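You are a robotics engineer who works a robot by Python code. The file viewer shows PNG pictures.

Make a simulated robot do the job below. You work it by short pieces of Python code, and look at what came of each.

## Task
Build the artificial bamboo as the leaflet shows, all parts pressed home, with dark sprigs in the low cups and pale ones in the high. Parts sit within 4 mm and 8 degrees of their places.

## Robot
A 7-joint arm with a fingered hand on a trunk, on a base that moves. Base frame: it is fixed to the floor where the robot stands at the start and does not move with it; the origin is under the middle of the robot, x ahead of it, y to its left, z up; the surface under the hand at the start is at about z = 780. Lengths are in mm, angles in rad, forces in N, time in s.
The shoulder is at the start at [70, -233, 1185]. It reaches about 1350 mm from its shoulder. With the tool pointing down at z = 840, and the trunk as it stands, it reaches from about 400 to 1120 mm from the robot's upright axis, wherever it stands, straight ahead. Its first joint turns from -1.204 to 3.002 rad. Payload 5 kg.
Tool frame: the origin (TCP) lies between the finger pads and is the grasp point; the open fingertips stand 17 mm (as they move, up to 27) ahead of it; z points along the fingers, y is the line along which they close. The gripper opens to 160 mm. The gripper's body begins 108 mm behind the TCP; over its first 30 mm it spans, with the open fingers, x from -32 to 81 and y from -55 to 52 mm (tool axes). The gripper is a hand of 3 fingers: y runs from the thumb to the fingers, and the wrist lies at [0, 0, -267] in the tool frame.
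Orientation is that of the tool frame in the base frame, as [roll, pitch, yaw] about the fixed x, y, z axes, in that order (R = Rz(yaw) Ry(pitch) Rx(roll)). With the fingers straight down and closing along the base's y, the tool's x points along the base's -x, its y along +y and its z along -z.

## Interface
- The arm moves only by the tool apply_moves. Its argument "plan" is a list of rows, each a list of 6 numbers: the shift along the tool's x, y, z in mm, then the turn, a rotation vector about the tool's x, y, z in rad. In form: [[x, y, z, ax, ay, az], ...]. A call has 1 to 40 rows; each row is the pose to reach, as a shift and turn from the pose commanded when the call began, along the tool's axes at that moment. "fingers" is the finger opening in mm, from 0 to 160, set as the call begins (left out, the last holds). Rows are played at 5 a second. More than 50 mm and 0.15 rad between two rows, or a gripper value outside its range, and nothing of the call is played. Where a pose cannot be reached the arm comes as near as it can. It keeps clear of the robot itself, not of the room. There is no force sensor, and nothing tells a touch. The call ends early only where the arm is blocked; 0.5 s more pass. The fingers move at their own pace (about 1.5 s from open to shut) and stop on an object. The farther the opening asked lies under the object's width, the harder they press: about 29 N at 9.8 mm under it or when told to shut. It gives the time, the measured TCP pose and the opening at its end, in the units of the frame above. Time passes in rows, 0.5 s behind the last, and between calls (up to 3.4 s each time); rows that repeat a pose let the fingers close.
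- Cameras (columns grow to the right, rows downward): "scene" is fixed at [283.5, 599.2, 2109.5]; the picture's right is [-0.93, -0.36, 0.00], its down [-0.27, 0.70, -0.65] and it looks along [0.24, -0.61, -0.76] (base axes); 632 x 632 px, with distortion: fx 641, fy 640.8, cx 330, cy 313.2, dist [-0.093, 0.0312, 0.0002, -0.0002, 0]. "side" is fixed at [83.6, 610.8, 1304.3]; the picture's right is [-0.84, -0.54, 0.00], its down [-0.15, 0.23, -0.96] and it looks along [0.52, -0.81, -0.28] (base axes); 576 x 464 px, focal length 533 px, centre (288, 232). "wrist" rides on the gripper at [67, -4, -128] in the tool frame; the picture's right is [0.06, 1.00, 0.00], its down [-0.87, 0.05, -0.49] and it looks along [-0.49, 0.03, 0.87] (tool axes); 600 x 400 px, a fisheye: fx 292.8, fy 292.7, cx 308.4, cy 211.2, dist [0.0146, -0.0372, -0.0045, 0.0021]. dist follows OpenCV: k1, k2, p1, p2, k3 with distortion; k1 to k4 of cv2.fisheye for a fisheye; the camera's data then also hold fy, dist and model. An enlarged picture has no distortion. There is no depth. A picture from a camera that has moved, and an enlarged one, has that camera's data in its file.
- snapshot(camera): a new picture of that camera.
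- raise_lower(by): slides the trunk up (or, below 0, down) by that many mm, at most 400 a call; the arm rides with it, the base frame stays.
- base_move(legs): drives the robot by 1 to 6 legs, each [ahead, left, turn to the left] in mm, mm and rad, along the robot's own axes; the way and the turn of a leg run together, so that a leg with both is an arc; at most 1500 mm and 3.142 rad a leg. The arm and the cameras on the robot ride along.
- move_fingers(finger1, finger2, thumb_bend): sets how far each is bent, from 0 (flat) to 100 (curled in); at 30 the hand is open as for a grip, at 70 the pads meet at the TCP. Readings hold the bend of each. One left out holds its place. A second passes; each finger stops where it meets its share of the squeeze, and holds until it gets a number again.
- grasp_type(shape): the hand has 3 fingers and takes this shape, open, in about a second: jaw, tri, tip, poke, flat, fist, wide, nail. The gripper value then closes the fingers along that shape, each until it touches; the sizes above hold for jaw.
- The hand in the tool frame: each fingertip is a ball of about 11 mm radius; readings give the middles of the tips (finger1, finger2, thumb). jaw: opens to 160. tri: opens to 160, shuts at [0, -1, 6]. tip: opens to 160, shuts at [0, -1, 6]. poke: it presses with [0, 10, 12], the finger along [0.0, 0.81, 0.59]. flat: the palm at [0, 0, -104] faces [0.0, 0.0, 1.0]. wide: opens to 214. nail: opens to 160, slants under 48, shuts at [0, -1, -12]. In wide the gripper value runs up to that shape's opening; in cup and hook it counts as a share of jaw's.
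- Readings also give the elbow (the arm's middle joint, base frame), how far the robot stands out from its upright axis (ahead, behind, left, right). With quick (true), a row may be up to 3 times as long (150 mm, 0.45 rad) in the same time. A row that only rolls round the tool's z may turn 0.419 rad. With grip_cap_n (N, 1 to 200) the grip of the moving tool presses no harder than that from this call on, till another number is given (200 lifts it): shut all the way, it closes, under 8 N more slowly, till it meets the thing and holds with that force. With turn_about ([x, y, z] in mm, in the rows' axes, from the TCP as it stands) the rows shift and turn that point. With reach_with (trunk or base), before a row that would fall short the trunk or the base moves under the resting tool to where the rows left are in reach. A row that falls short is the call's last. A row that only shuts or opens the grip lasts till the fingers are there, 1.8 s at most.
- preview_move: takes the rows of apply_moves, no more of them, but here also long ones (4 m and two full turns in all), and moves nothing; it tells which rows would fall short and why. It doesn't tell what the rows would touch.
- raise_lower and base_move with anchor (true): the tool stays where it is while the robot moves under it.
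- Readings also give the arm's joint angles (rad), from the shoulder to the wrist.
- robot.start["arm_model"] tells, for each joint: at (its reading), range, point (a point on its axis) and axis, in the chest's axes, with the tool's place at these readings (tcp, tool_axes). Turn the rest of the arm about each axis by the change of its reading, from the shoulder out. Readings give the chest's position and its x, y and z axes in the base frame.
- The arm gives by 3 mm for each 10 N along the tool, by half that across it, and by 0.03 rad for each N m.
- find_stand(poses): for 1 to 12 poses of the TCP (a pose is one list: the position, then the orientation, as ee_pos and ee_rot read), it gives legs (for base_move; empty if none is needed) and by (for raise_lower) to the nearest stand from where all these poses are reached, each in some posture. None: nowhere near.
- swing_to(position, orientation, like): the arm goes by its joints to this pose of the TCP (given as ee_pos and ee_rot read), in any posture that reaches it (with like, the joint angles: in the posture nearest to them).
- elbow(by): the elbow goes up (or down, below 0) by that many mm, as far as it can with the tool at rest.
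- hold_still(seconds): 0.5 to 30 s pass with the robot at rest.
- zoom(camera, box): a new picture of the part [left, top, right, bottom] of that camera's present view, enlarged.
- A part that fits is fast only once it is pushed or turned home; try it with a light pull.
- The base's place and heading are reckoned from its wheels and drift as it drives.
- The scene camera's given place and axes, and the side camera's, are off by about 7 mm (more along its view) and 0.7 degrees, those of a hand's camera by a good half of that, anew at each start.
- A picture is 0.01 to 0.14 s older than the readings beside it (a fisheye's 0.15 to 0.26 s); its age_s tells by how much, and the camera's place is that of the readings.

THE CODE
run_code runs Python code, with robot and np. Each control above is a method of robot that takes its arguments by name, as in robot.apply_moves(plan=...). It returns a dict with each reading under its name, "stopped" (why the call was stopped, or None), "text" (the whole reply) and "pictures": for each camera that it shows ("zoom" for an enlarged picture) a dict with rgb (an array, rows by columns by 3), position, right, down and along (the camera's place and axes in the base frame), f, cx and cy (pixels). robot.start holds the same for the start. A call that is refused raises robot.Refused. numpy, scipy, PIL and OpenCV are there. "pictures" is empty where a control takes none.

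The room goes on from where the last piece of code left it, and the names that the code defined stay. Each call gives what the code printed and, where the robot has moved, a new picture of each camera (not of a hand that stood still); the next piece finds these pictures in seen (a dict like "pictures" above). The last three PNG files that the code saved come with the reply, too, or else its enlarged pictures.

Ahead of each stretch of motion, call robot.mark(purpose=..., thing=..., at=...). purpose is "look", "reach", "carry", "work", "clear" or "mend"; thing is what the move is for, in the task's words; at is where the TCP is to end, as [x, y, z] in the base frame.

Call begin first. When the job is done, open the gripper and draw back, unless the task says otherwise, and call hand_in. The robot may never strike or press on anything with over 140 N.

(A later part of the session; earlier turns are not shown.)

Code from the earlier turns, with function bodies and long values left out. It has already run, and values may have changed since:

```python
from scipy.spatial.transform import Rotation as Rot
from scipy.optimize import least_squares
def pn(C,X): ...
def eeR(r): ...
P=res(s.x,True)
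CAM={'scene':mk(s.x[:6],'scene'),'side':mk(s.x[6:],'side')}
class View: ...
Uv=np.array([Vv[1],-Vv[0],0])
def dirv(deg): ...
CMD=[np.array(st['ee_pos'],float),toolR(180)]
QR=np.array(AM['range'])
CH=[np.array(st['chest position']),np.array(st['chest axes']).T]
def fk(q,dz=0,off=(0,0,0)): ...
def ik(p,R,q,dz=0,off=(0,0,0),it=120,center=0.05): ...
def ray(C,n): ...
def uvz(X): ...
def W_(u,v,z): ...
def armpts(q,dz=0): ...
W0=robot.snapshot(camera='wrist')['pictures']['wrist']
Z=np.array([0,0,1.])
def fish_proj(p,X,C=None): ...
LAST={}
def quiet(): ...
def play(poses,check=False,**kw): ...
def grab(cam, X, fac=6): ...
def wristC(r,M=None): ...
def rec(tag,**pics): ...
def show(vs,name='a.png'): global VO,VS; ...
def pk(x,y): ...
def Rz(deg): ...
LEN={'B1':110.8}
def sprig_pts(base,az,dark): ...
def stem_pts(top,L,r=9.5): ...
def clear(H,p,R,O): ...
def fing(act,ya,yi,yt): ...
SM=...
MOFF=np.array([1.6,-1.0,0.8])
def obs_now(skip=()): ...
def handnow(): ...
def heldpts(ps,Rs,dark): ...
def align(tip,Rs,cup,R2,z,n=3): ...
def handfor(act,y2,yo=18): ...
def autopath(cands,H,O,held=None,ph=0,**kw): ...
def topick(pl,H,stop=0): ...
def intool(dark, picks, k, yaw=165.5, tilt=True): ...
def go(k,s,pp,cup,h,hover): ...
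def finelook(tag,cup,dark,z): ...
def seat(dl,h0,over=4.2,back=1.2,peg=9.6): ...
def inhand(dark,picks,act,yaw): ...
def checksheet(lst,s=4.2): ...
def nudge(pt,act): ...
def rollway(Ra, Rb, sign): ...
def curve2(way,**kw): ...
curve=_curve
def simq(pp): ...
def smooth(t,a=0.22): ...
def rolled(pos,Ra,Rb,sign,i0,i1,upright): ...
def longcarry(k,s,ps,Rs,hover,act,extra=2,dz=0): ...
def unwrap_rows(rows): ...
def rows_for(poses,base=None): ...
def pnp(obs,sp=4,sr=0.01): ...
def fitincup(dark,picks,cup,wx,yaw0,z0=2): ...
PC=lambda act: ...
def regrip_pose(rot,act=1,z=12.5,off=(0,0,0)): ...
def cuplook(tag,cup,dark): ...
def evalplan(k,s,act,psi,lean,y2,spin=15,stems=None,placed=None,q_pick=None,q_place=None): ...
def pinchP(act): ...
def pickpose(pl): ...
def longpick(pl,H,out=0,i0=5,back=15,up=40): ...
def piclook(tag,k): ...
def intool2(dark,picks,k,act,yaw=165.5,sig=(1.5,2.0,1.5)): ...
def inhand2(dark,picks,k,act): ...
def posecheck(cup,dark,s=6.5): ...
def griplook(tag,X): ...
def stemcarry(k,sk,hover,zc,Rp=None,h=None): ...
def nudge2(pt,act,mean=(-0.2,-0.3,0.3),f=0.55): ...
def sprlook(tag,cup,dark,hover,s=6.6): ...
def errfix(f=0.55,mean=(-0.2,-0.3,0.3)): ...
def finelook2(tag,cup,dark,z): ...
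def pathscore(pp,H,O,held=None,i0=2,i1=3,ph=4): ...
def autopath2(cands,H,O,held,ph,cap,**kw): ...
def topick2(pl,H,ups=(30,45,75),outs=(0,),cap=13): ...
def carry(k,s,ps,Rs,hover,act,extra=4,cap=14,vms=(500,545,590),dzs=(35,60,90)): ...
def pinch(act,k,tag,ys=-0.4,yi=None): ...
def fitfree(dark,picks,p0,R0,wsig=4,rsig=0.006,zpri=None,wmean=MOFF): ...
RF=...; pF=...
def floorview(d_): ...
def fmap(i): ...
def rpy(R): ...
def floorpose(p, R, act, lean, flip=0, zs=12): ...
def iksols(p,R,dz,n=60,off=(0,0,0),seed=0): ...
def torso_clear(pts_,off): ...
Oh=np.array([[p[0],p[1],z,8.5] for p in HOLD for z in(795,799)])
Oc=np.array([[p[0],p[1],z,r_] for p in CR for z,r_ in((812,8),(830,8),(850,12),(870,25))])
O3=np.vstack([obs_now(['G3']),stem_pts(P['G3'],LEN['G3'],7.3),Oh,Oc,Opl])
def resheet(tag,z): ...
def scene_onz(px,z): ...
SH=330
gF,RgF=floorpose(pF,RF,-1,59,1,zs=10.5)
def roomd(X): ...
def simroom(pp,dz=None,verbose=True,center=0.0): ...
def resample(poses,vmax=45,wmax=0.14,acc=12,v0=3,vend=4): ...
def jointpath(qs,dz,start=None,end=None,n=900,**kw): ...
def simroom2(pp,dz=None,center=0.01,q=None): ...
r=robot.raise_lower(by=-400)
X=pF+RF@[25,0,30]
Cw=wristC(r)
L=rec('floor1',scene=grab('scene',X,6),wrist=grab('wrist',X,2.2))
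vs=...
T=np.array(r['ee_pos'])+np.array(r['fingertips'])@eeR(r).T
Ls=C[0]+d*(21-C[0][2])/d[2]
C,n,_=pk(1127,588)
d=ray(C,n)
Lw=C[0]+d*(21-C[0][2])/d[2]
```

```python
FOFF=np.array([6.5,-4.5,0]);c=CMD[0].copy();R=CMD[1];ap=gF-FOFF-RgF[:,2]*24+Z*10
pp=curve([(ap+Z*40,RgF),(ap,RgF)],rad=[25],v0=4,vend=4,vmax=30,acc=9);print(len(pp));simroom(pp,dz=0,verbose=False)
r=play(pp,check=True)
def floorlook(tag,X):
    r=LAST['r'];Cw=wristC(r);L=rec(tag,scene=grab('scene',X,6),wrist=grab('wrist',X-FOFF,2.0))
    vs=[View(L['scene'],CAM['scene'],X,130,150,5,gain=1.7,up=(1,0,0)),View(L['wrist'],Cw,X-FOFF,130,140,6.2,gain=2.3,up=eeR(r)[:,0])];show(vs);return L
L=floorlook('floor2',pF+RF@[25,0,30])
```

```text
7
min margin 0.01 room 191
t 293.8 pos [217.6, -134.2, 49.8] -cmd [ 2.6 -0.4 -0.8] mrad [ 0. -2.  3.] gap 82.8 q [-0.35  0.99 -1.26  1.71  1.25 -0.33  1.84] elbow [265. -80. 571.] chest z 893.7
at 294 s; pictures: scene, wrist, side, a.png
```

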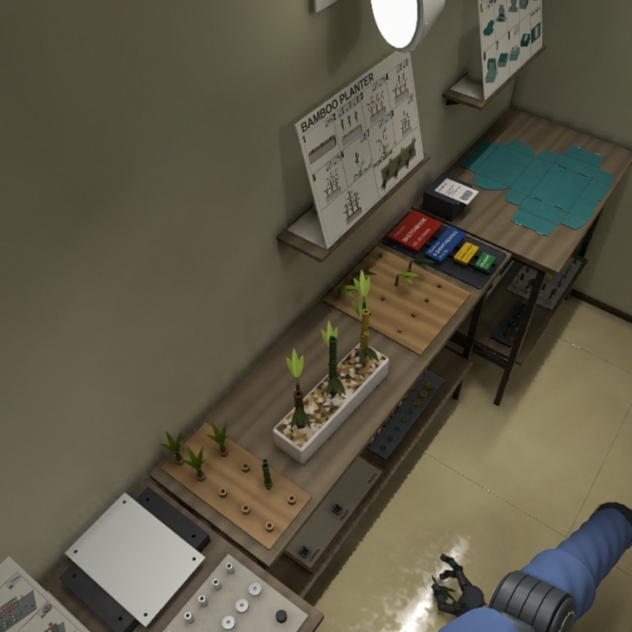

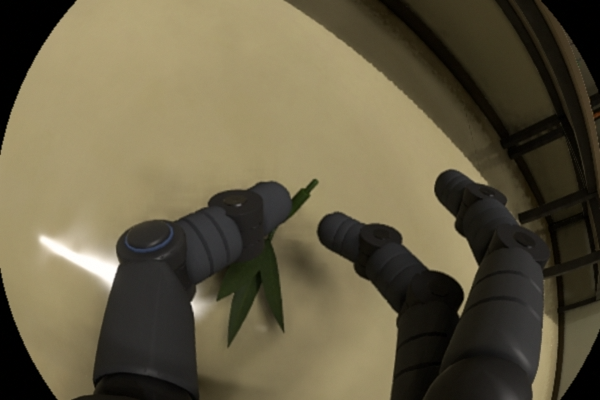

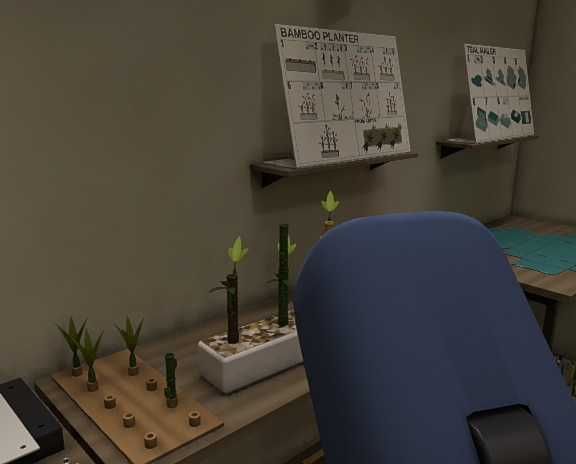

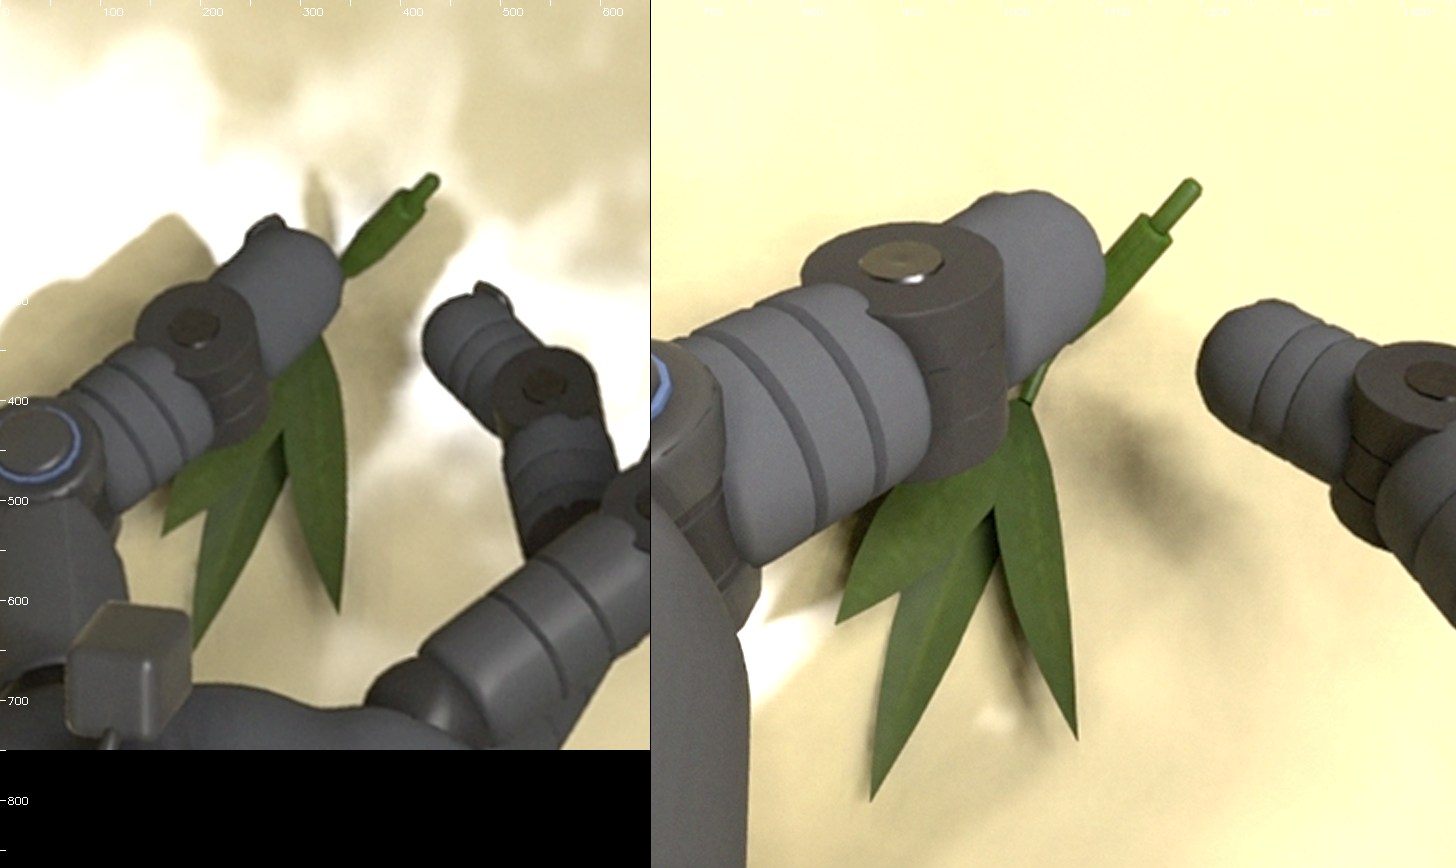

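```python
def fittool(dark,picks,p0,R0,off0,tips=(),osig=4,zpri=None,wb=0.6):
    # sprig pose in the tool frame; the fixed cameras tie in through the hand's offset
    r=LAST['r'];Rt=eeR(r);t0=np.array(r['ee_pos']);T=np.array(r['fingertips']);M=SM[dark] if not isinstance(dark,dict) else dark
    obs=[(M[nm],nm)+pk(*xy) for nm,l in picks.items() for xy in l];tp=[(T[i],)+pk(*xy) for i,xy in tips]
    isw=lambda C: min(np.linalg.norm(C[0]-CAM[c_][0]) for c_ in('side','scene'))>1
    def res(x):
        Rr=Rot.from_rotvec(x[3:6]).as_matrix()@R0;o=[x[:3]/50,x[3:6]/1,(x[6:9]-off0)/osig,x[9:12]/wb]
        for m_,nm,C,n,_ in obs:
            X=p0+x[:3]+Rr@m_
            if isw(C): C=(C[0]+x[6:9]+x[9:12],C[1])
            o.append((pn(C,X)-n)*np.linalg.norm(X-C[0])/(0.3 if isw(C) else 0.45))
        for t,C,n,_ in tp: X=t0+x[6:9]+Rt@t;o.append((pn(C,X)-n)*np.linalg.norm(X-C[0])/1.0)
        if zpri: o.append([((p0+x[:3]+Rr@np.array(zpri[0]))[2]-zpri[1])/zpri[2]])
        return np.concatenate(o)
    s_=least_squares(res,np.r_[np.zeros(6),off0,0,0,0],x_scale=[1]*3+[.02]*3+[1]*6,loss='soft_l1',f_scale=2);x=s_.x;p=p0+x[:3];R=Rot.from_rotvec(x[3:6]).as_matrix()@R0
    pl_,Rl=Rt.T@(p-t0-x[6:9]),Rt.T@R;cov=np.linalg.inv(s_.jac.T@s_.jac);J=np.c_[np.eye(3),np.zeros((3,3)),-np.eye(3)]
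    print('   res',s_.fun[12:].round(1),'hand offset',x[6:9].round(1),'\n   world',p.round(1),'axis',R[:,2],'sd',np.sqrt(np.diag(J@cov[:9,:9]@J.T)).round(1),'\n   in tool',pl_.round(1),'axis',Rl[:,2]);return pl_,Rl,p,R,x[6:9]
pl_,Rl,p_,R_,ho=fittool(1,dict(tip=[(1192,187),(431,182)],sh=[(1156,226),(409,205)],J=[(1024,402)],L=[(1078,741),(339,615)],R=[(836,625),(161,537)],M=[(870,802)]),pF,RF,FOFF,tips=[(2,(294,277)),(1,(468,338))],zpri=([1.5,0,31],1.5,2))
print({nm:(p_+R_@SM[1][nm]-ho).round(1).tolist() for nm in SM[1]})
```

```text
res [ 1.5 -2.4 -0.9 -1.3 -0.1  0.5 -0.2  0.1 -1.1  5.2 -0.4 -0.6  0.4  0.3 -0.2  0.3  0.8  0.6  0.4 -0.4 -0.   1.5 -0.2 -1.  -0.1] hand offset [ 5.6 -5.3 -1.7] 
   world [ 242.6 -155.4   26.2] axis [-0.52  0.22 -0.83] sd [0.5 0.6 0.8] 
   in tool [-7.9 -0.2 32.4] axis [-0.8  -0.6  -0.05]
{'L': [154.8, -137.2, 22.5], 'R': [170.8, -99.7, 22.3], 'M': [146.1, -111.4, 6.2], 'top': [223.4, -144.4, 6.0], 'sh': [237.1, -150.1, 27.9], 'tip': [242.1, -152.3, 36.0], 'J': [209.5, -138.5, 2.6]}
at 294 s; pictures: none, as the robot has not moved
```

```python
ZS=10.5;d=CMD[1]@(pl_+Rl@[0,0,ZS]-pinchP(-1));print(d);c=CMD[0].copy();R=CMD[1]
pp=curve([(c+d*0.6+Z*3,R),(c+d,R)],rad=[8],v0=3,vend=2,vmax=12,acc=6);print(len(pp))
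r=play(pp);print(r['fingertips'])
L=floorlook('floor3',pF+RF@[25,0,30])
```

```text
[ 15.76  -9.6  -23.44]
5
t 295.1 pos [230.9, -143.1, 26.2] -cmd [ 0.1  0.3 -0.9] mrad [ 2. -7.  4.] gap 82.8 q [-0.32  0.96 -1.25  1.64  1.2  -0.32  1.88] elbow [255. -74. 559.] chest z 893.7 
[[14.9, 79.4, 6.2], [-14.3, 17.5, 5.6], [0.2, -17.9, 4.8]]
at 295 s; pictures: scene, wrist, side, a.png
```

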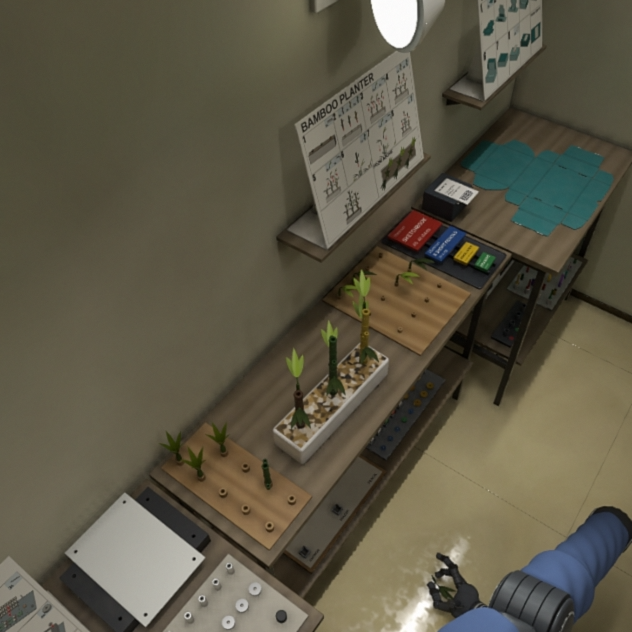

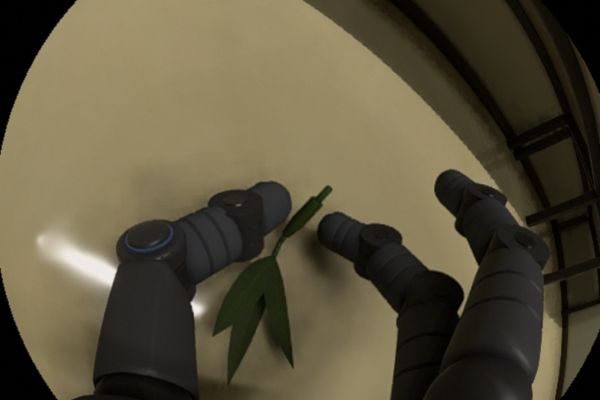

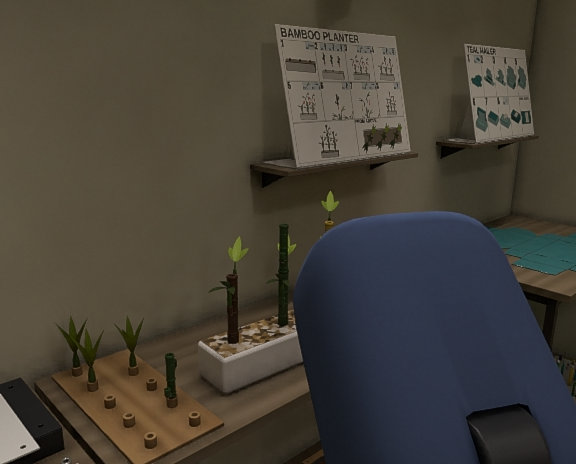

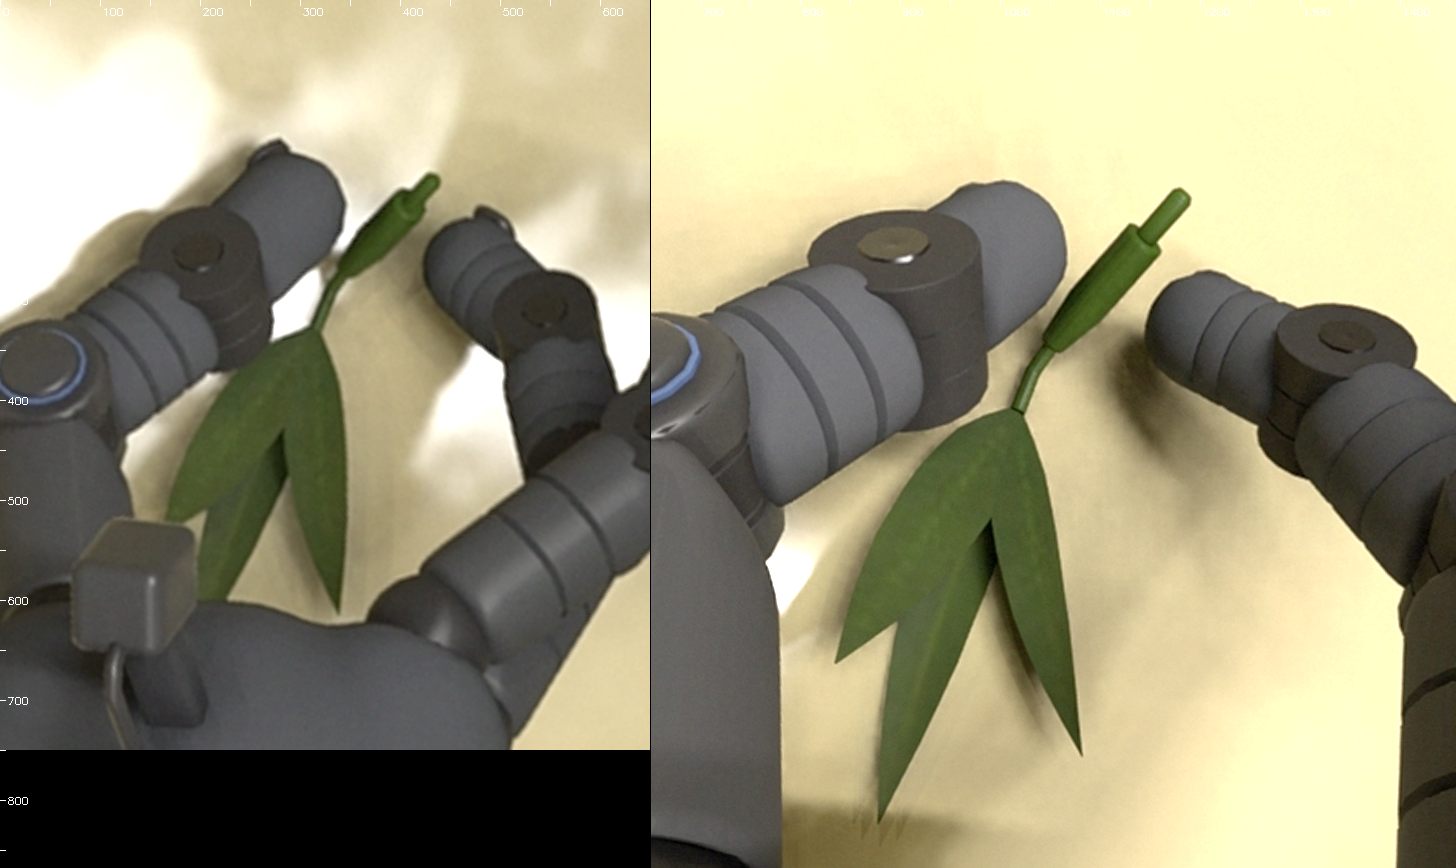

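```python
pl_,Rl,p_,R_,ho=fittool(1,dict(tip=[(1181,196),(431,182)],sh=[(1143,238),(409,205)],top=[(1052,343),(347,268)],L=[(1082,756),(339,615)],R=[(835,663)],M=[(879,824)]),p_,R_,ho,tips=[(2,(297,201)),(1,(470,264))],zpri=([1.5,0,31],0.5,2))
a=Rl[:,2];t=(pinchP(-1)-pl_)@a;print('zs',t,'offset',pl_+a*t-pinchP(-1))
```

```text
res [ 0.7 -1.5 -0.9 -1.   0.2  0.1 -0.2  0.1 -0.5  1.5  1.2  0.9 -0.2 -0.4  0.4  0.1 -0.2  0.7  0.1 -0.7 -0.1  1.  -0.9 -1.5 -0.2] hand offset [ 7.1 -5.5 -1.1] 
   world [ 242.6 -155.9   24.9] axis [-0.52  0.21 -0.83] sd [0.5 0.5 0.7] 
   in tool [0.1 5.6 6.5] axis [-0.81 -0.59 -0.05]
zs 9.803371853495419 offset [-0.32  0.26  1.96]
at 295 s; pictures: none, as the robot has not moved
```

```python
c=CMD[0].copy();R=CMD[1];r=play([(c+R@[-0.2,0.1,1.8],R)])
L=floorlook('floor4',pF+RF@[25,0,30])
```

```text
t 295.6 pos [231.2, -145.3, 26.1] -cmd [-0.8 -1.  -0. ] mrad [ 1. -4.  2.] gap 82.6 q [-0.32  0.96 -1.25  1.64  1.2  -0.32  1.88] elbow [257. -72. 558.] chest z 893.7
at 296 s; pictures: scene, wrist, side, a.png
```

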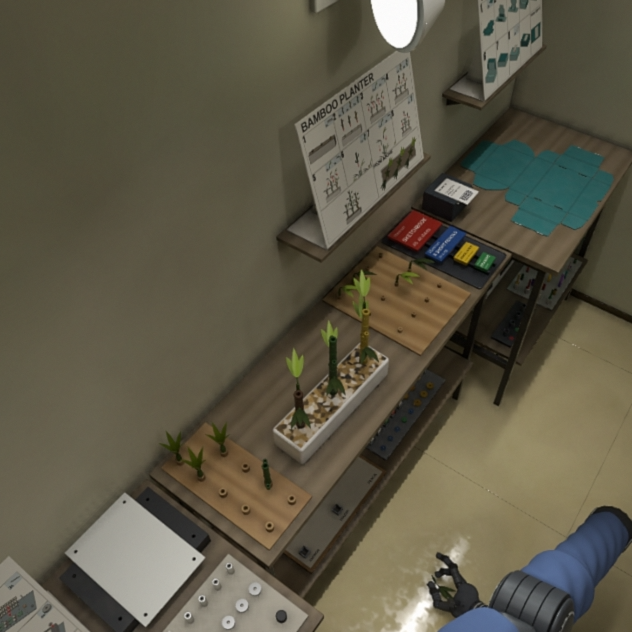

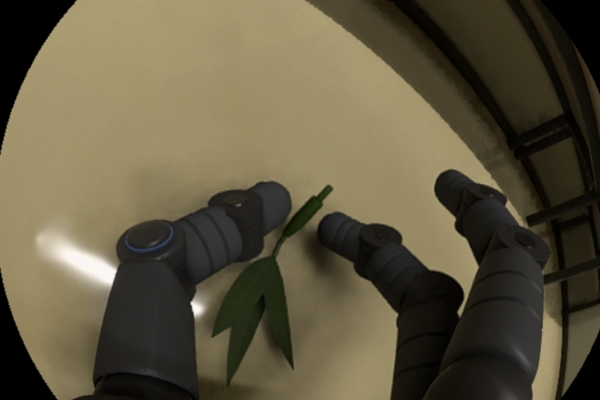

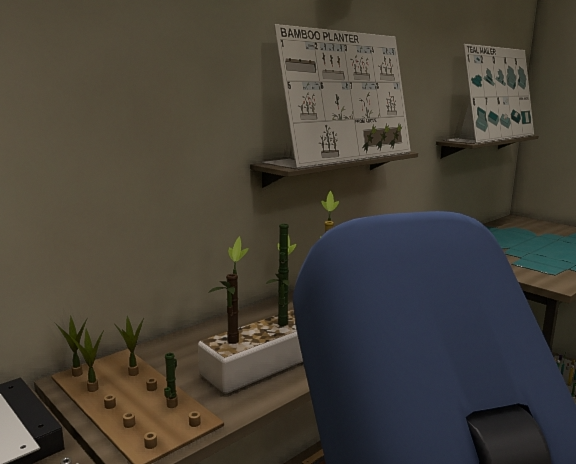

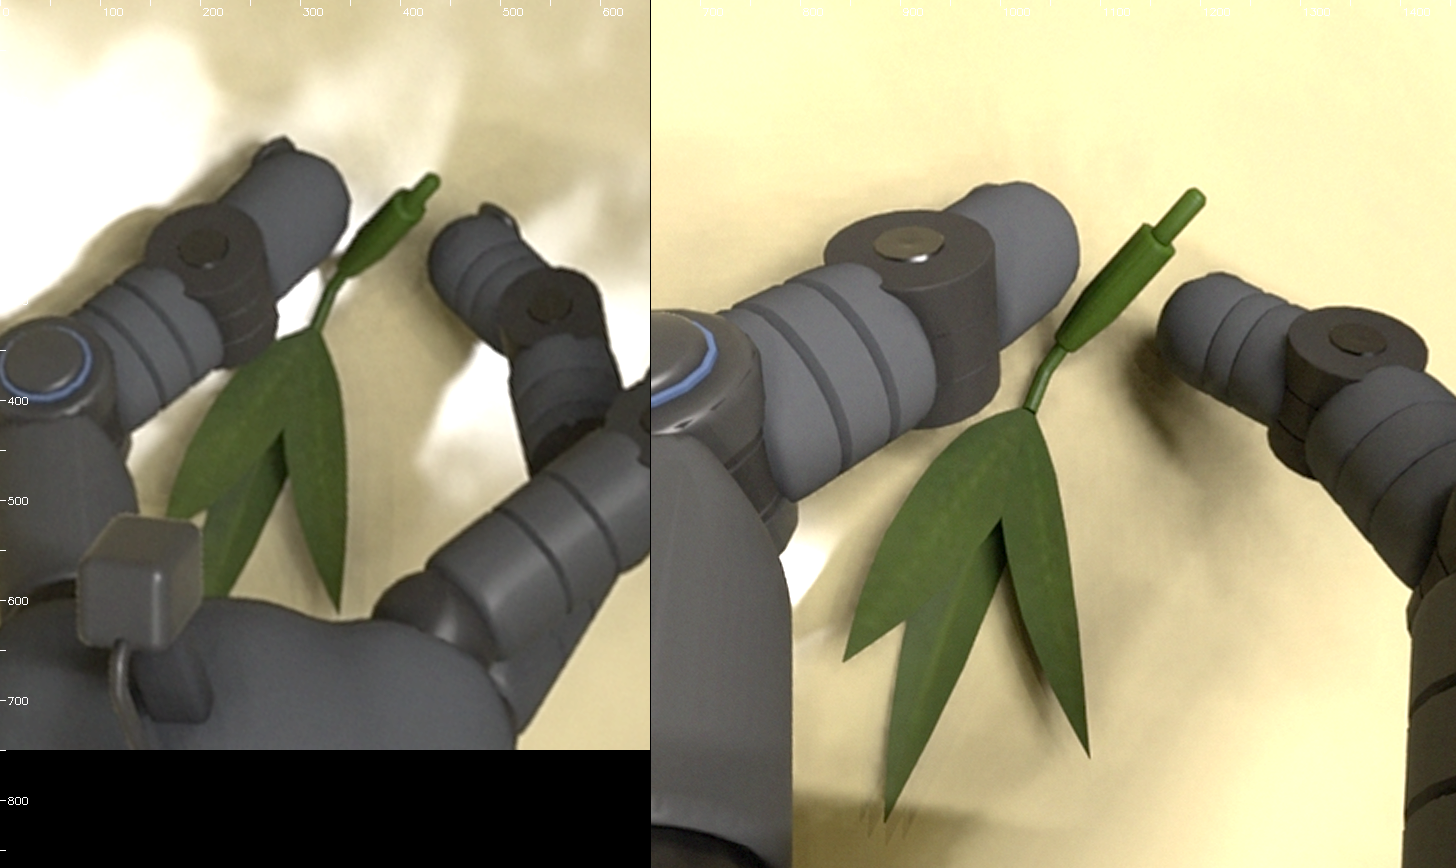

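```python
r=robot.move_fingers(finger2=74.0,thumb_bend=72.0);LAST['r']=r;print(r['fingertips'],r['bend'])
L=floorlook('floor5',pF+RF@[25,0,30])
```

```text
[[14.9, 79.4, 6.2], [-15.3, 8.8, 2.4], [0.3, -12.0, 4.4]] [36.0, 71.0, 70.0]
at 297 s; pictures: scene, wrist, side, a.png
```

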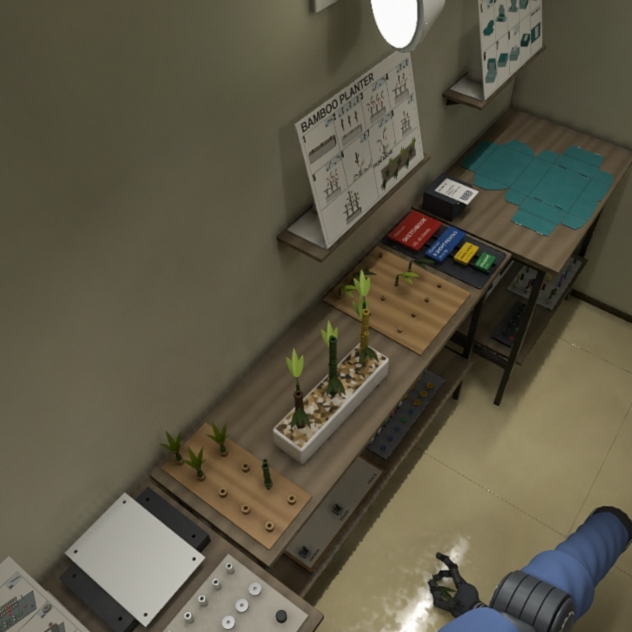

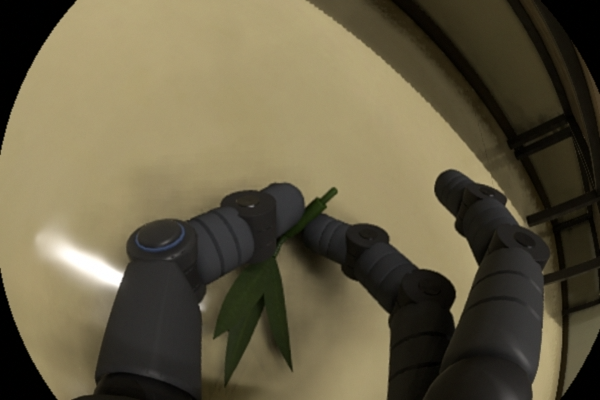

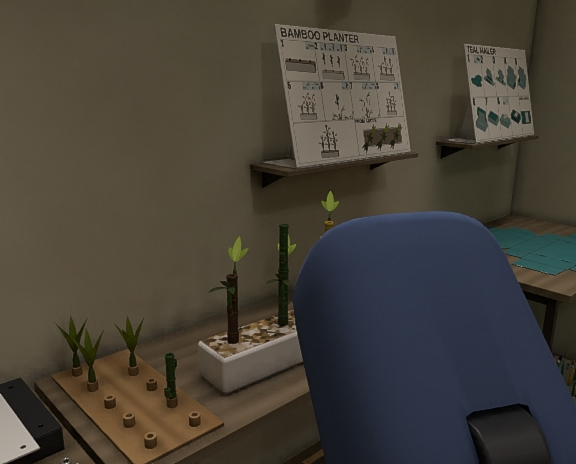

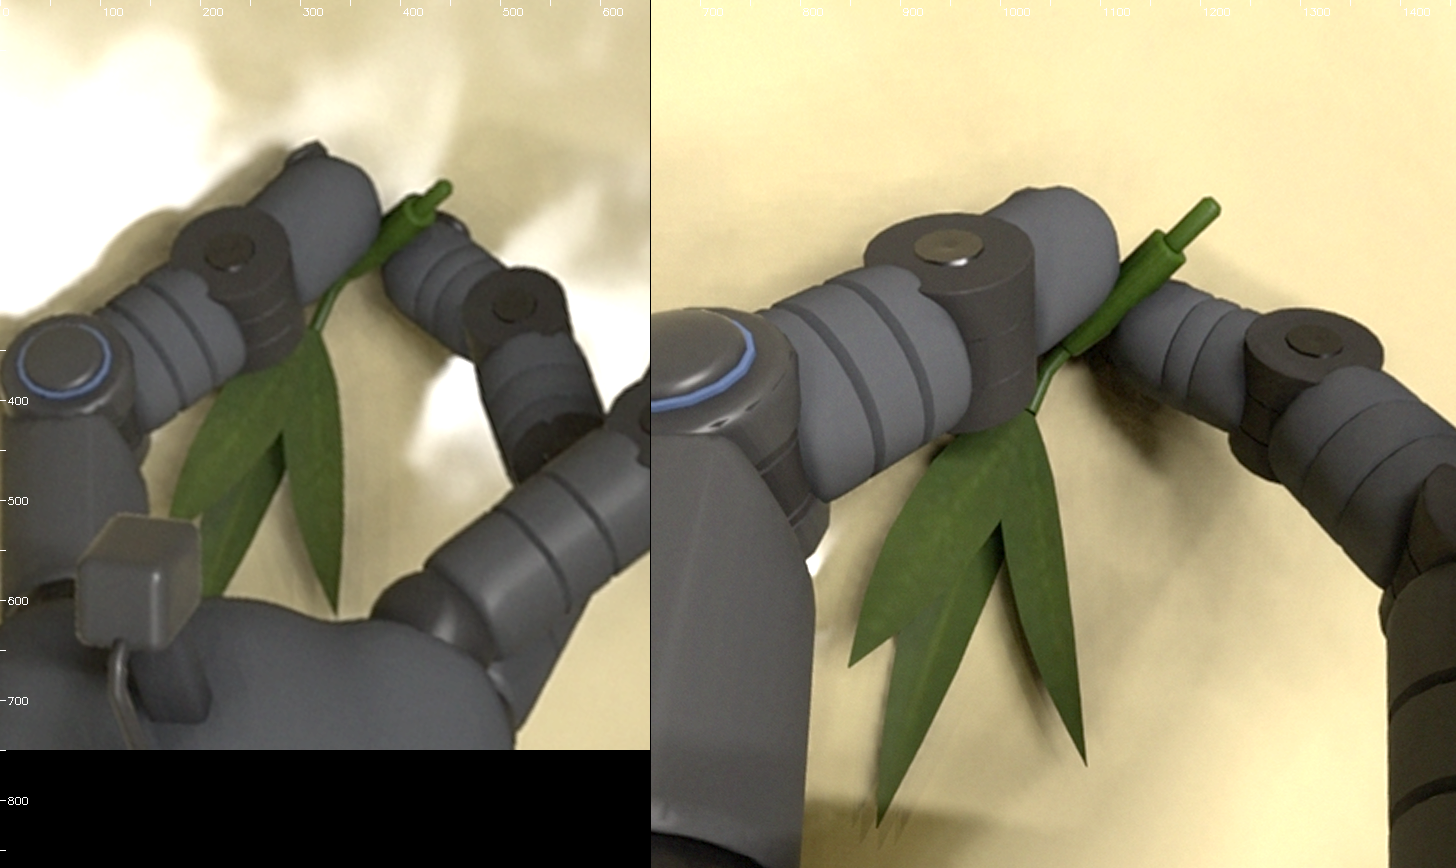

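```python
c=CMD[0].copy();R=CMD[1]
pp=curve([(c+Z*30,R),(c+Z*125-R[:,2]*np.array([1,1,0])*15,R)],rad=[15],v0=3,vend=5,vmax=28,acc=7);print(len(pp))
r=play(pp,check=True);print(r['fingertips'])
def handlook(tag):
    r=LAST['r'];Cw=wristC(r);X=np.array(r['ee_pos'])+eeR(r)@(pl_+Rl@[25,0,30]);L=rec(tag,wrist=grab('wrist',X,2.0))
    show([View(L['wrist'],Cw,X,130,140,6.2,gain=2.6,up=eeR(r)[:,0])]);return L
L=handlook('floor6')
```

```text
9
t 298.7 pos [222.7, -138.6, 151.1] -cmd [ 2.  -0.4 -0. ] mrad [ 1. -2.  3.] gap 76.8 q [-0.49  1.11 -1.11  1.97  1.26 -0.35  1.71] elbow [303. -91. 641.] chest z 894.8 
[[14.9, 79.4, 6.2], [-15.3, 8.8, 2.4], [0.3, -12.0, 4.4]]
at 299 s; pictures: scene, wrist, side, a.png
```

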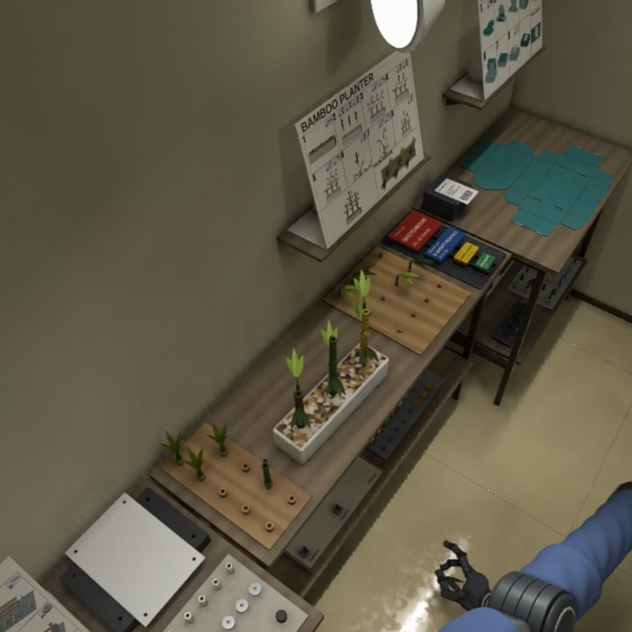

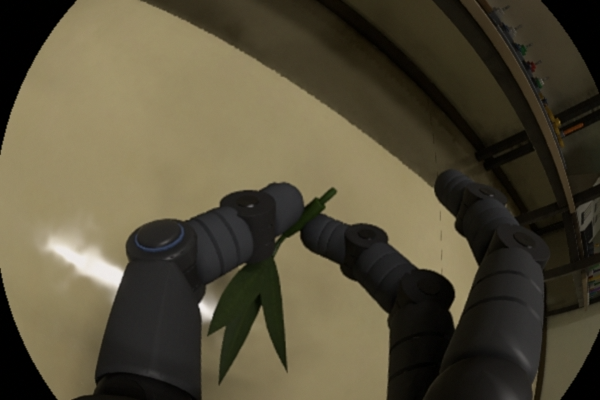

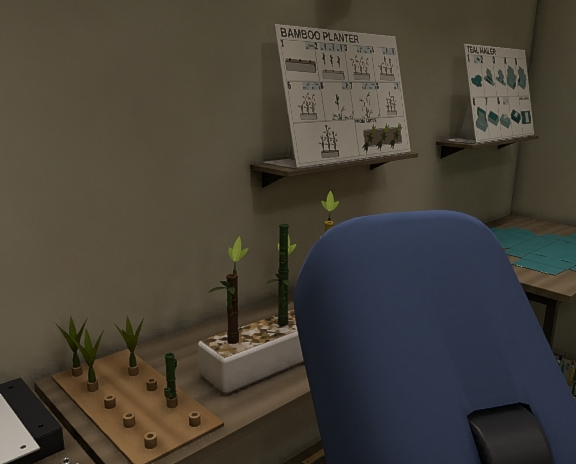

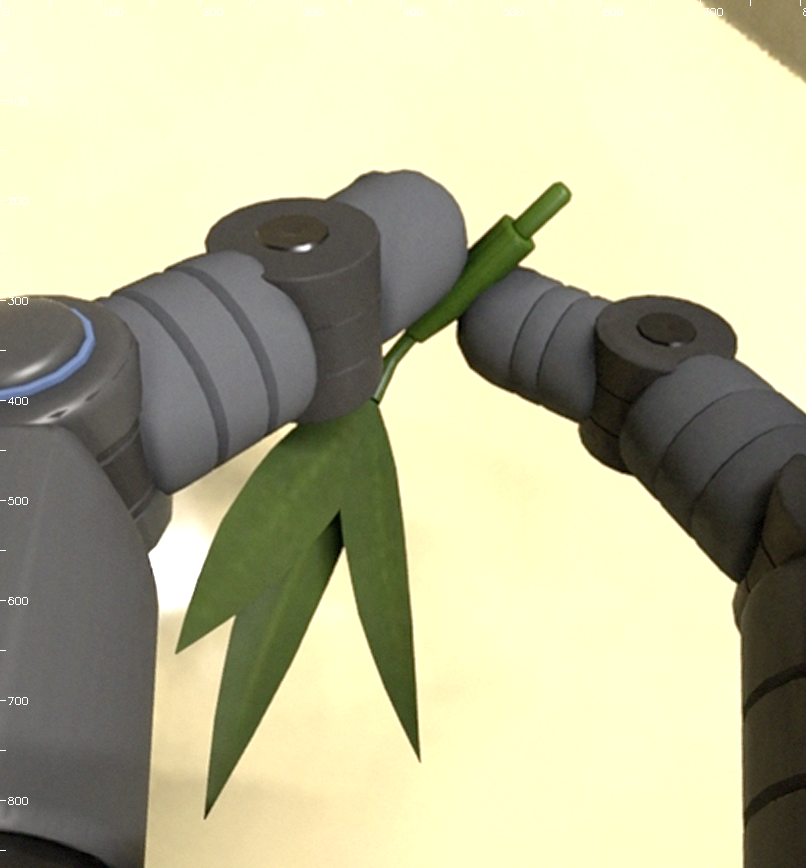

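```python
pl_,Rl,_,_,_=fittool(1,dict(tip=[(561,190)],sh=[(518,232)],top=[(418,331)],L=[(420,763)],R=[(175,654)],M=[(205,819)]),np.array(r['ee_pos'])+eeR(r)@pl_,eeR(r)@Rl,np.zeros(3),osig=0.01)
a=Rl[:,2];t=(pinchP(-1)-pl_)@a;print('zs',t,'offset',pl_+a*t-pinchP(-1))
robot.mark(purpose='mend',thing='dark sprig',at=[float(x) for x in P['G3']+Z*20])
r=robot.raise_lower(by=400);LAST['r']=r;print(r['ee_pos'],r['stopped'],r['fingertips'])
r=robot.base_move(legs=[[2,-326,-0.005]]);LAST['r']=r;print(r['text'])
```

```text
res [ 1.3 -0.9  0.6 -0.1 -2.6  2.7  0.  -0.4 -0.7  0.1  0.5 -0.2] hand offset [ 0. -0. -0.] 
   world [ 224.8 -145.8  153.8] axis [-0.48  0.26 -0.84] sd [0.6 0.7 0.7] 
   in tool [0.4 7.3 3.1] axis [-0.77 -0.64 -0.04]
zs 10.988877177491487 offset [-0.51  0.7  -1.33]
[223.1, -138.9, 551.2] None [[14.9, 79.4, 6.2], [-15.3, 8.8, 2.4], [0.3, -12.0, 4.4]]
t: 307.1
ee_pos: [135.8, -458.7, 551.8]
ee_rot: [2.321, -0.724, 0.52]
finger_gap: 76.8
shape: fingers
bend: [36.0, 71.0, 69.0]
fingertips: [[14.9, 79.4, 6.2], [-15.3, 8.8, 2.4], [0.3, -12.0, 4.4]]
joint angles: [-0.503, 1.105, -1.103, 1.969, 1.26, -0.342, 1.703]
elbow: [-255.8, -581.7, 1037.8]
trunk travel left (down, up): [-684.0, 256.0]
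robot x, y, heading: [-16.1, 94.7, -0.263]
stands out: [336.0, 280.0, 280.0, 821.0]
chest position: [-20.5, 89.6, 1293.6]
chest axes: [[0.9649, -0.2628, -0.0001], [0.2628, 0.9648, 0.0062], [-0.0015, -0.006, 1.0]]
at 307 s; pictures: scene, wrist, side
```

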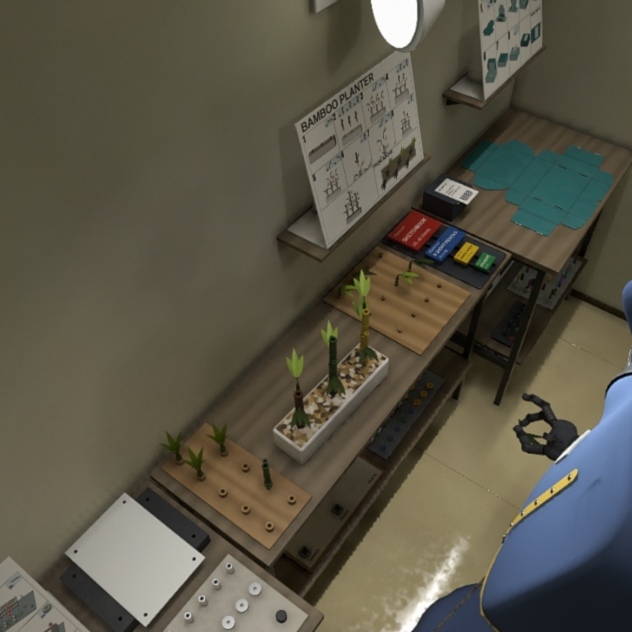

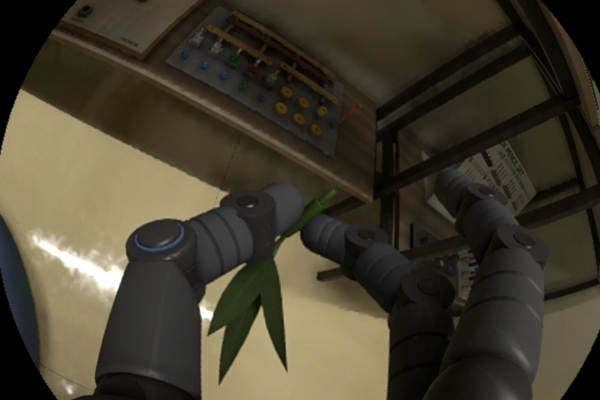

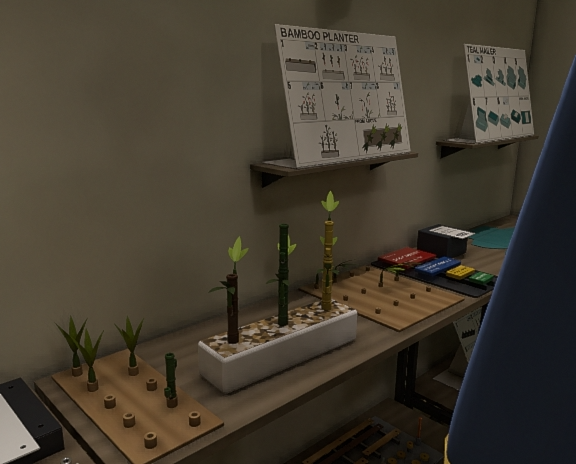

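```python
r=LAST['r'];CMD[0]=np.array(r['ee_pos'],float);CMD[1]=eeR(r);CH[0]=np.array(r['chest position'],float);CH[1]=np.array(r['chest axes']).T;q0=np.array(r['joint angles']);dz=0
PLh,RLh=pl_.copy(),Rl.copy()
def sprigpose(p,az,tilt=0):
    # hand pose (command) for the held sprig's shoulder at p, upright, hand coming from azimuth az
    v=RLh.T@np.array([0,0,-1.]);Rs_=Rz(az-np.degrees(np.arctan2(v[1],v[0])));Rs_=Rot.from_rotvec(np.cross(dirv(az),Z)*np.radians(tilt)).as_matrix()@Rs_;Rh=Rs_@RLh.T
    return p-Rh@PLh-MOFF,Rh
A=np.vstack(sprig_pts(np.zeros(3),0,1)+(np.array([[0,0,-8,2]]),));held=np.c_[PLh+A[:,:3]@RLh.T,A[:,3]];H=handnow()
for az in(185,190,195,200):
    h,Rh=sprigpose(P['G3']+Z*22,az);qe,e,m_,pts_=ik(h,Rh,np.array([0.7,0.6,-1.7,2.1,0.9,-0.5,-1.7]),0,center=0.02)
    print(az,[round(clear(H,h+MOFF-Z*z,Rh,O3),1) for z in(0,10,19)],Rh[:,2],qe,round(e),round(m_,2),pts_[3].round(),round(torso_clear(pts_,(0,0,0))))
h,Rh=sprigpose(P['G3']+Z*22,196)
qe=ik(h,Rh,np.array([0.7,0.6,-1.7,2.1,0.9,-0.5,-1.7]),0,center=0.02)[0];qa=ik(CMD[0],CMD[1],q0,0,center=0)[0]
qp=ik(h-Rh[:,2]*45+Z*22,Rh,qe,0,center=0)[0];print(qp)
f_,ang=rollway(CMD[1],Rh,-1);print(ang)
for u_,v_,z_,fr in((150,400,800,0.6),(100,420,830,0.65),(200,400,790,0.5),(50,440,860,0.75)):
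    qm,e,m_,_=ik(W_(u_,v_,z_),f_(fr),qa*(1-fr)+qe*fr,0,center=0.01)
    pp,Q=jointpath([qa,qm,qp,qe],0,end=(h,Rh),vend=3);cl=min((roomd(armpts(q,0)[0])-armpts(q,0)[1])[:20].min() for q in Q[::15]);hc=[clear(H,p+MOFF,R_,O3) for p,R_ in pp];hd=[clear(held,p+MOFF,R_,O3) for p,R_ in pp];tb=min((roomd(p+H[:,:3]@R_.T)-H[:,3]).min() for p,R_ in pp)
    print(u_,v_,z_,qm,round(e),'rows',len(pp),'room',round(cl),'hand-table',round(tb),'hand',round(min(hc)),'held',round(min(hd)),'margin',np.minimum(Q-QR[:,0],QR[:,1]-Q).min().round(2),robot.preview_move(plan=rows_for(pp))['text'].split('\n')[0][:90] if len(pp)<=40 else '')
quiet()
```

```text
185 [15.1, 11.7, 5.8] [ 1.    0.09 -0.04] [ 0.26  0.33 -1.22  2.15  0.94 -0.53 -2.32] 0 0.37 [  92. -332.  773.] 327
190 [14.4, 10.5, 5.8] [ 0.98  0.17 -0.04] [ 0.37  0.43 -1.31  2.16  0.9  -0.56 -2.17] 0 0.36 [ 125. -391.  807.] 344
195 [13.5, 9.4, 5.8] [ 0.97  0.26 -0.04] [ 0.48  0.51 -1.41  2.16  0.85 -0.57 -2.02] 0 0.35 [ 154. -442.  845.] 366
200 [12.9, 8.7, 5.8] [ 0.94  0.34 -0.04] [ 0.57  0.57 -1.48  2.17  0.76 -0.55 -1.88] 0 0.35 [ 175. -481.  883.] 393
[ 0.46  0.56 -1.43  2.27  0.89 -0.58 -2.08]
-3.3864595070181296
150 400 800 [-0.2   1.12 -1.21  2.42  1.05 -0.25 -0.64] 0 rows 32 room 85 hand-table 39 hand 2 held 11 margin 0.07 every row is in reach
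100 420 830 [-0.14  1.04 -1.21  2.47  1.02 -0.31 -0.9 ] 0 rows 32 room 85 hand-table 39 hand 2 held 11 margin 0.04 every row is in reach
200 400 790 [-0.25  1.18 -1.15  2.42  1.09 -0.3  -0.26] 0 rows 31 room 85 hand-table 39 hand 1 held 11 margin 0.05 every row is in reach
50 440 860 [-0.04  0.98 -1.25  2.48  0.97 -0.34 -1.27] 0 rows 32 room 85 hand-table 39 hand 2 held 11 margin 0.03 every row is in reach
at 307 s; pictures: scene, wrist, side, q.png
```

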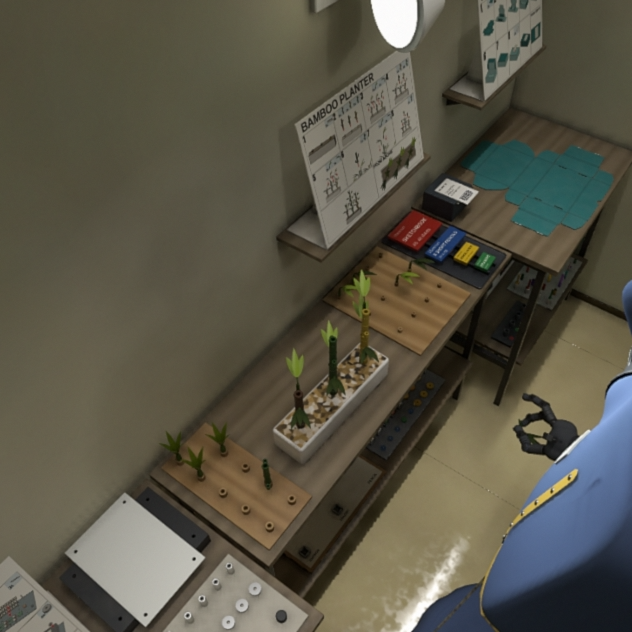

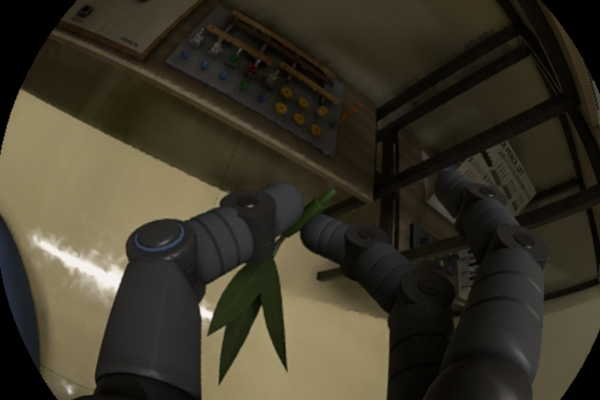

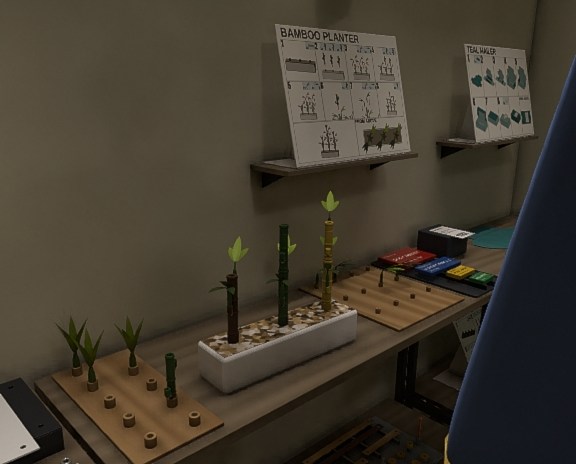

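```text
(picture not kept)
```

```python
Opl=np.array([np.r_[W_(u,v,834),22] for u in np.arange(-112,175,18) for v in(612,630,648)]);O3=np.vstack([obs_now(['G3']),stem_pts(P['G3'],LEN['G3'],7.3),Oh,Oc,Opl])
print('tips at end',(uvz(h+MOFF+np.array(LAST['r']['fingertips'])@Rh.T)).round(),uvz(P['G3']))
keep={}
for az in(190,196):
  h,Rh=sprigpose(P['G3']+Z*22,az);qe=ik(h,Rh,np.array([0.5,0.5,-1.4,2.1,0.9,-0.5,-2]),0,center=0.02)[0];f_,ang=rollway(CMD[1],Rh,-1)
  for back,up,lf in((45,14,0),(60,16,12),(80,20,20)):
    qp=ik(h-Rh[:,2]*back+Z*up-Uv*lf,Rh,qe,0,center=0)[0]
    for u_,v_,z_,fr in((100,410,800,0.6),(20,430,830,0.72)):
        qm,e,m_,_=ik(W_(u_,v_,z_),f_(fr),qa*(1-fr)+qe*fr,0,center=0.01)
        pp,Q=jointpath([qa,qm,qp,qe],0,end=(h,Rh),vend=3);hc=[clear(H,p+MOFF,R_,O3) for p,R_ in pp];hd=[clear(held,p+MOFF,R_,O3) for p,R_ in pp];tb=min((roomd(p+H[:,:3]@R_.T)-H[:,3]).min() for p,R_ in pp)
        print(az,back,u_,'rows',len(pp),'table',round(tb),'hand',np.round(hc[-12:]),'held',round(min(hd[:-2])),'margin',np.minimum(Q-QR[:,0],QR[:,1]-Q).min().round(2),robot.preview_move(plan=rows_for(pp))['text'].split('\n')[0][:50] if len(pp)<=40 else '');keep[az,back,u_]=(pp,h,Rh)
quiet()
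```

```text
tips at end [[-262.  593.  847.]
 [-232.  610.  916.]
 [-211.  625.  917.]] [-222.45  615.88  882.72]
190 45 100 rows 31 table 39 hand [121. 109.  97.  85.  68.  54.  35.  16.   7.  16.  15.  14.] held 24 margin 0.07 every row is in reach
190 45 20 rows 31 table 39 hand [139. 124. 109.  96.  76.  59.  37.  17.   6.  16.  15.  14.] held 24 margin 0.08 every row is in reach
190 60 100 rows 31 table 39 hand [124. 113. 102.  89.  75.  61.  35.  16.  10.  16.  16.  14.] held 23 margin 0.07 every row is in reach
190 60 20 rows 31 table 39 hand [138. 124. 112.  97.  80.  64.  36.  17.  10.  16.  17.  14.] held 24 margin 0.08 every row is in reach
190 80 100 rows 32 table 39 hand [125. 110. 102.  88.  76.  54.  36.  17.  14.  16.  17.  14.] held 23 margin 0.06 every row is in reach
190 80 20 rows 32 table 39 hand [132. 119. 108.  92.  79.  55.  36.  18.  13.  16.  17.  14.] held 23 margin 0.08 every row is in reach
196 45 100 rows 31 table 39 hand [119. 106.  95.  80.  61.  44.  35.  16.   6.  14.  15.  13.] held 21 margin 0.07 every row is in reach
196 45 20 rows 31 table 39 hand [139. 123. 108.  93.  71.  50.  37.  17.   6.  14.  15.  13.] held 22 margin 0.08 every row is in reach
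196 60 100 rows 32 table 39 hand [118. 107.  96.  79.  61.  55.  29.   8.   8.  15.  15.  13.] held 23 margin 0.07 every row is in reach
196 60 20 rows 32 table 39 hand [132. 119. 107.  88.  68.  59.  31.   9.   8.  14.  16.  13.] held 23 margin 0.08 every row is in reach
196 80 100 rows 32 table 39 hand [121. 106.  96.  80.  67.  51.  28.   8.   9.  15.  16.  13.] held 23 margin 0.06 every row is in reach
196 80 20 rows 32 table 39 hand [131. 119. 106.  87.  71.  54.  29.   8.   8.  14.  16.  13.] held 23 margin 0.07 every row is in reach
at 307 s; pictures: scene, wrist, side, q.png
```

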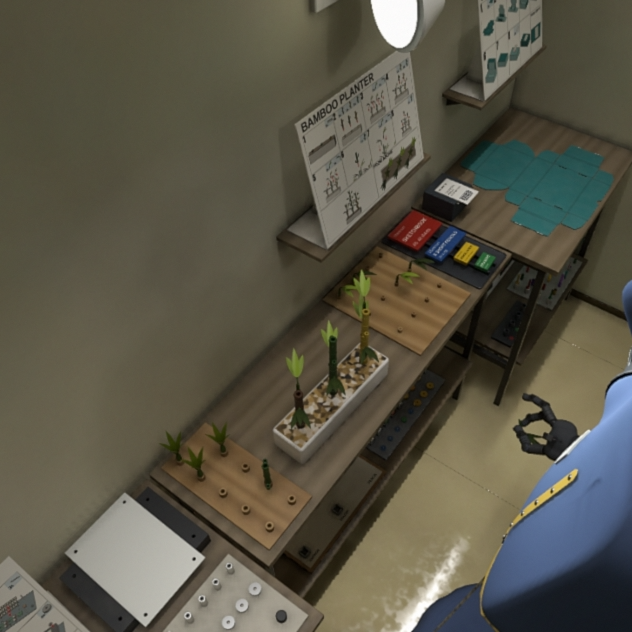

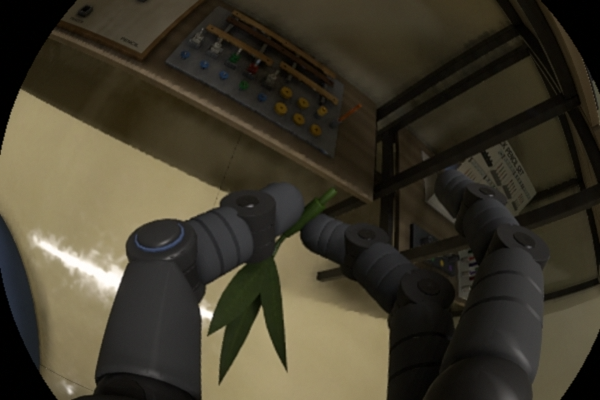

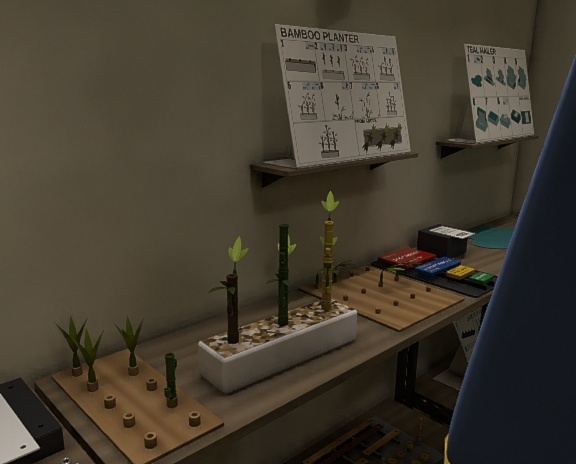

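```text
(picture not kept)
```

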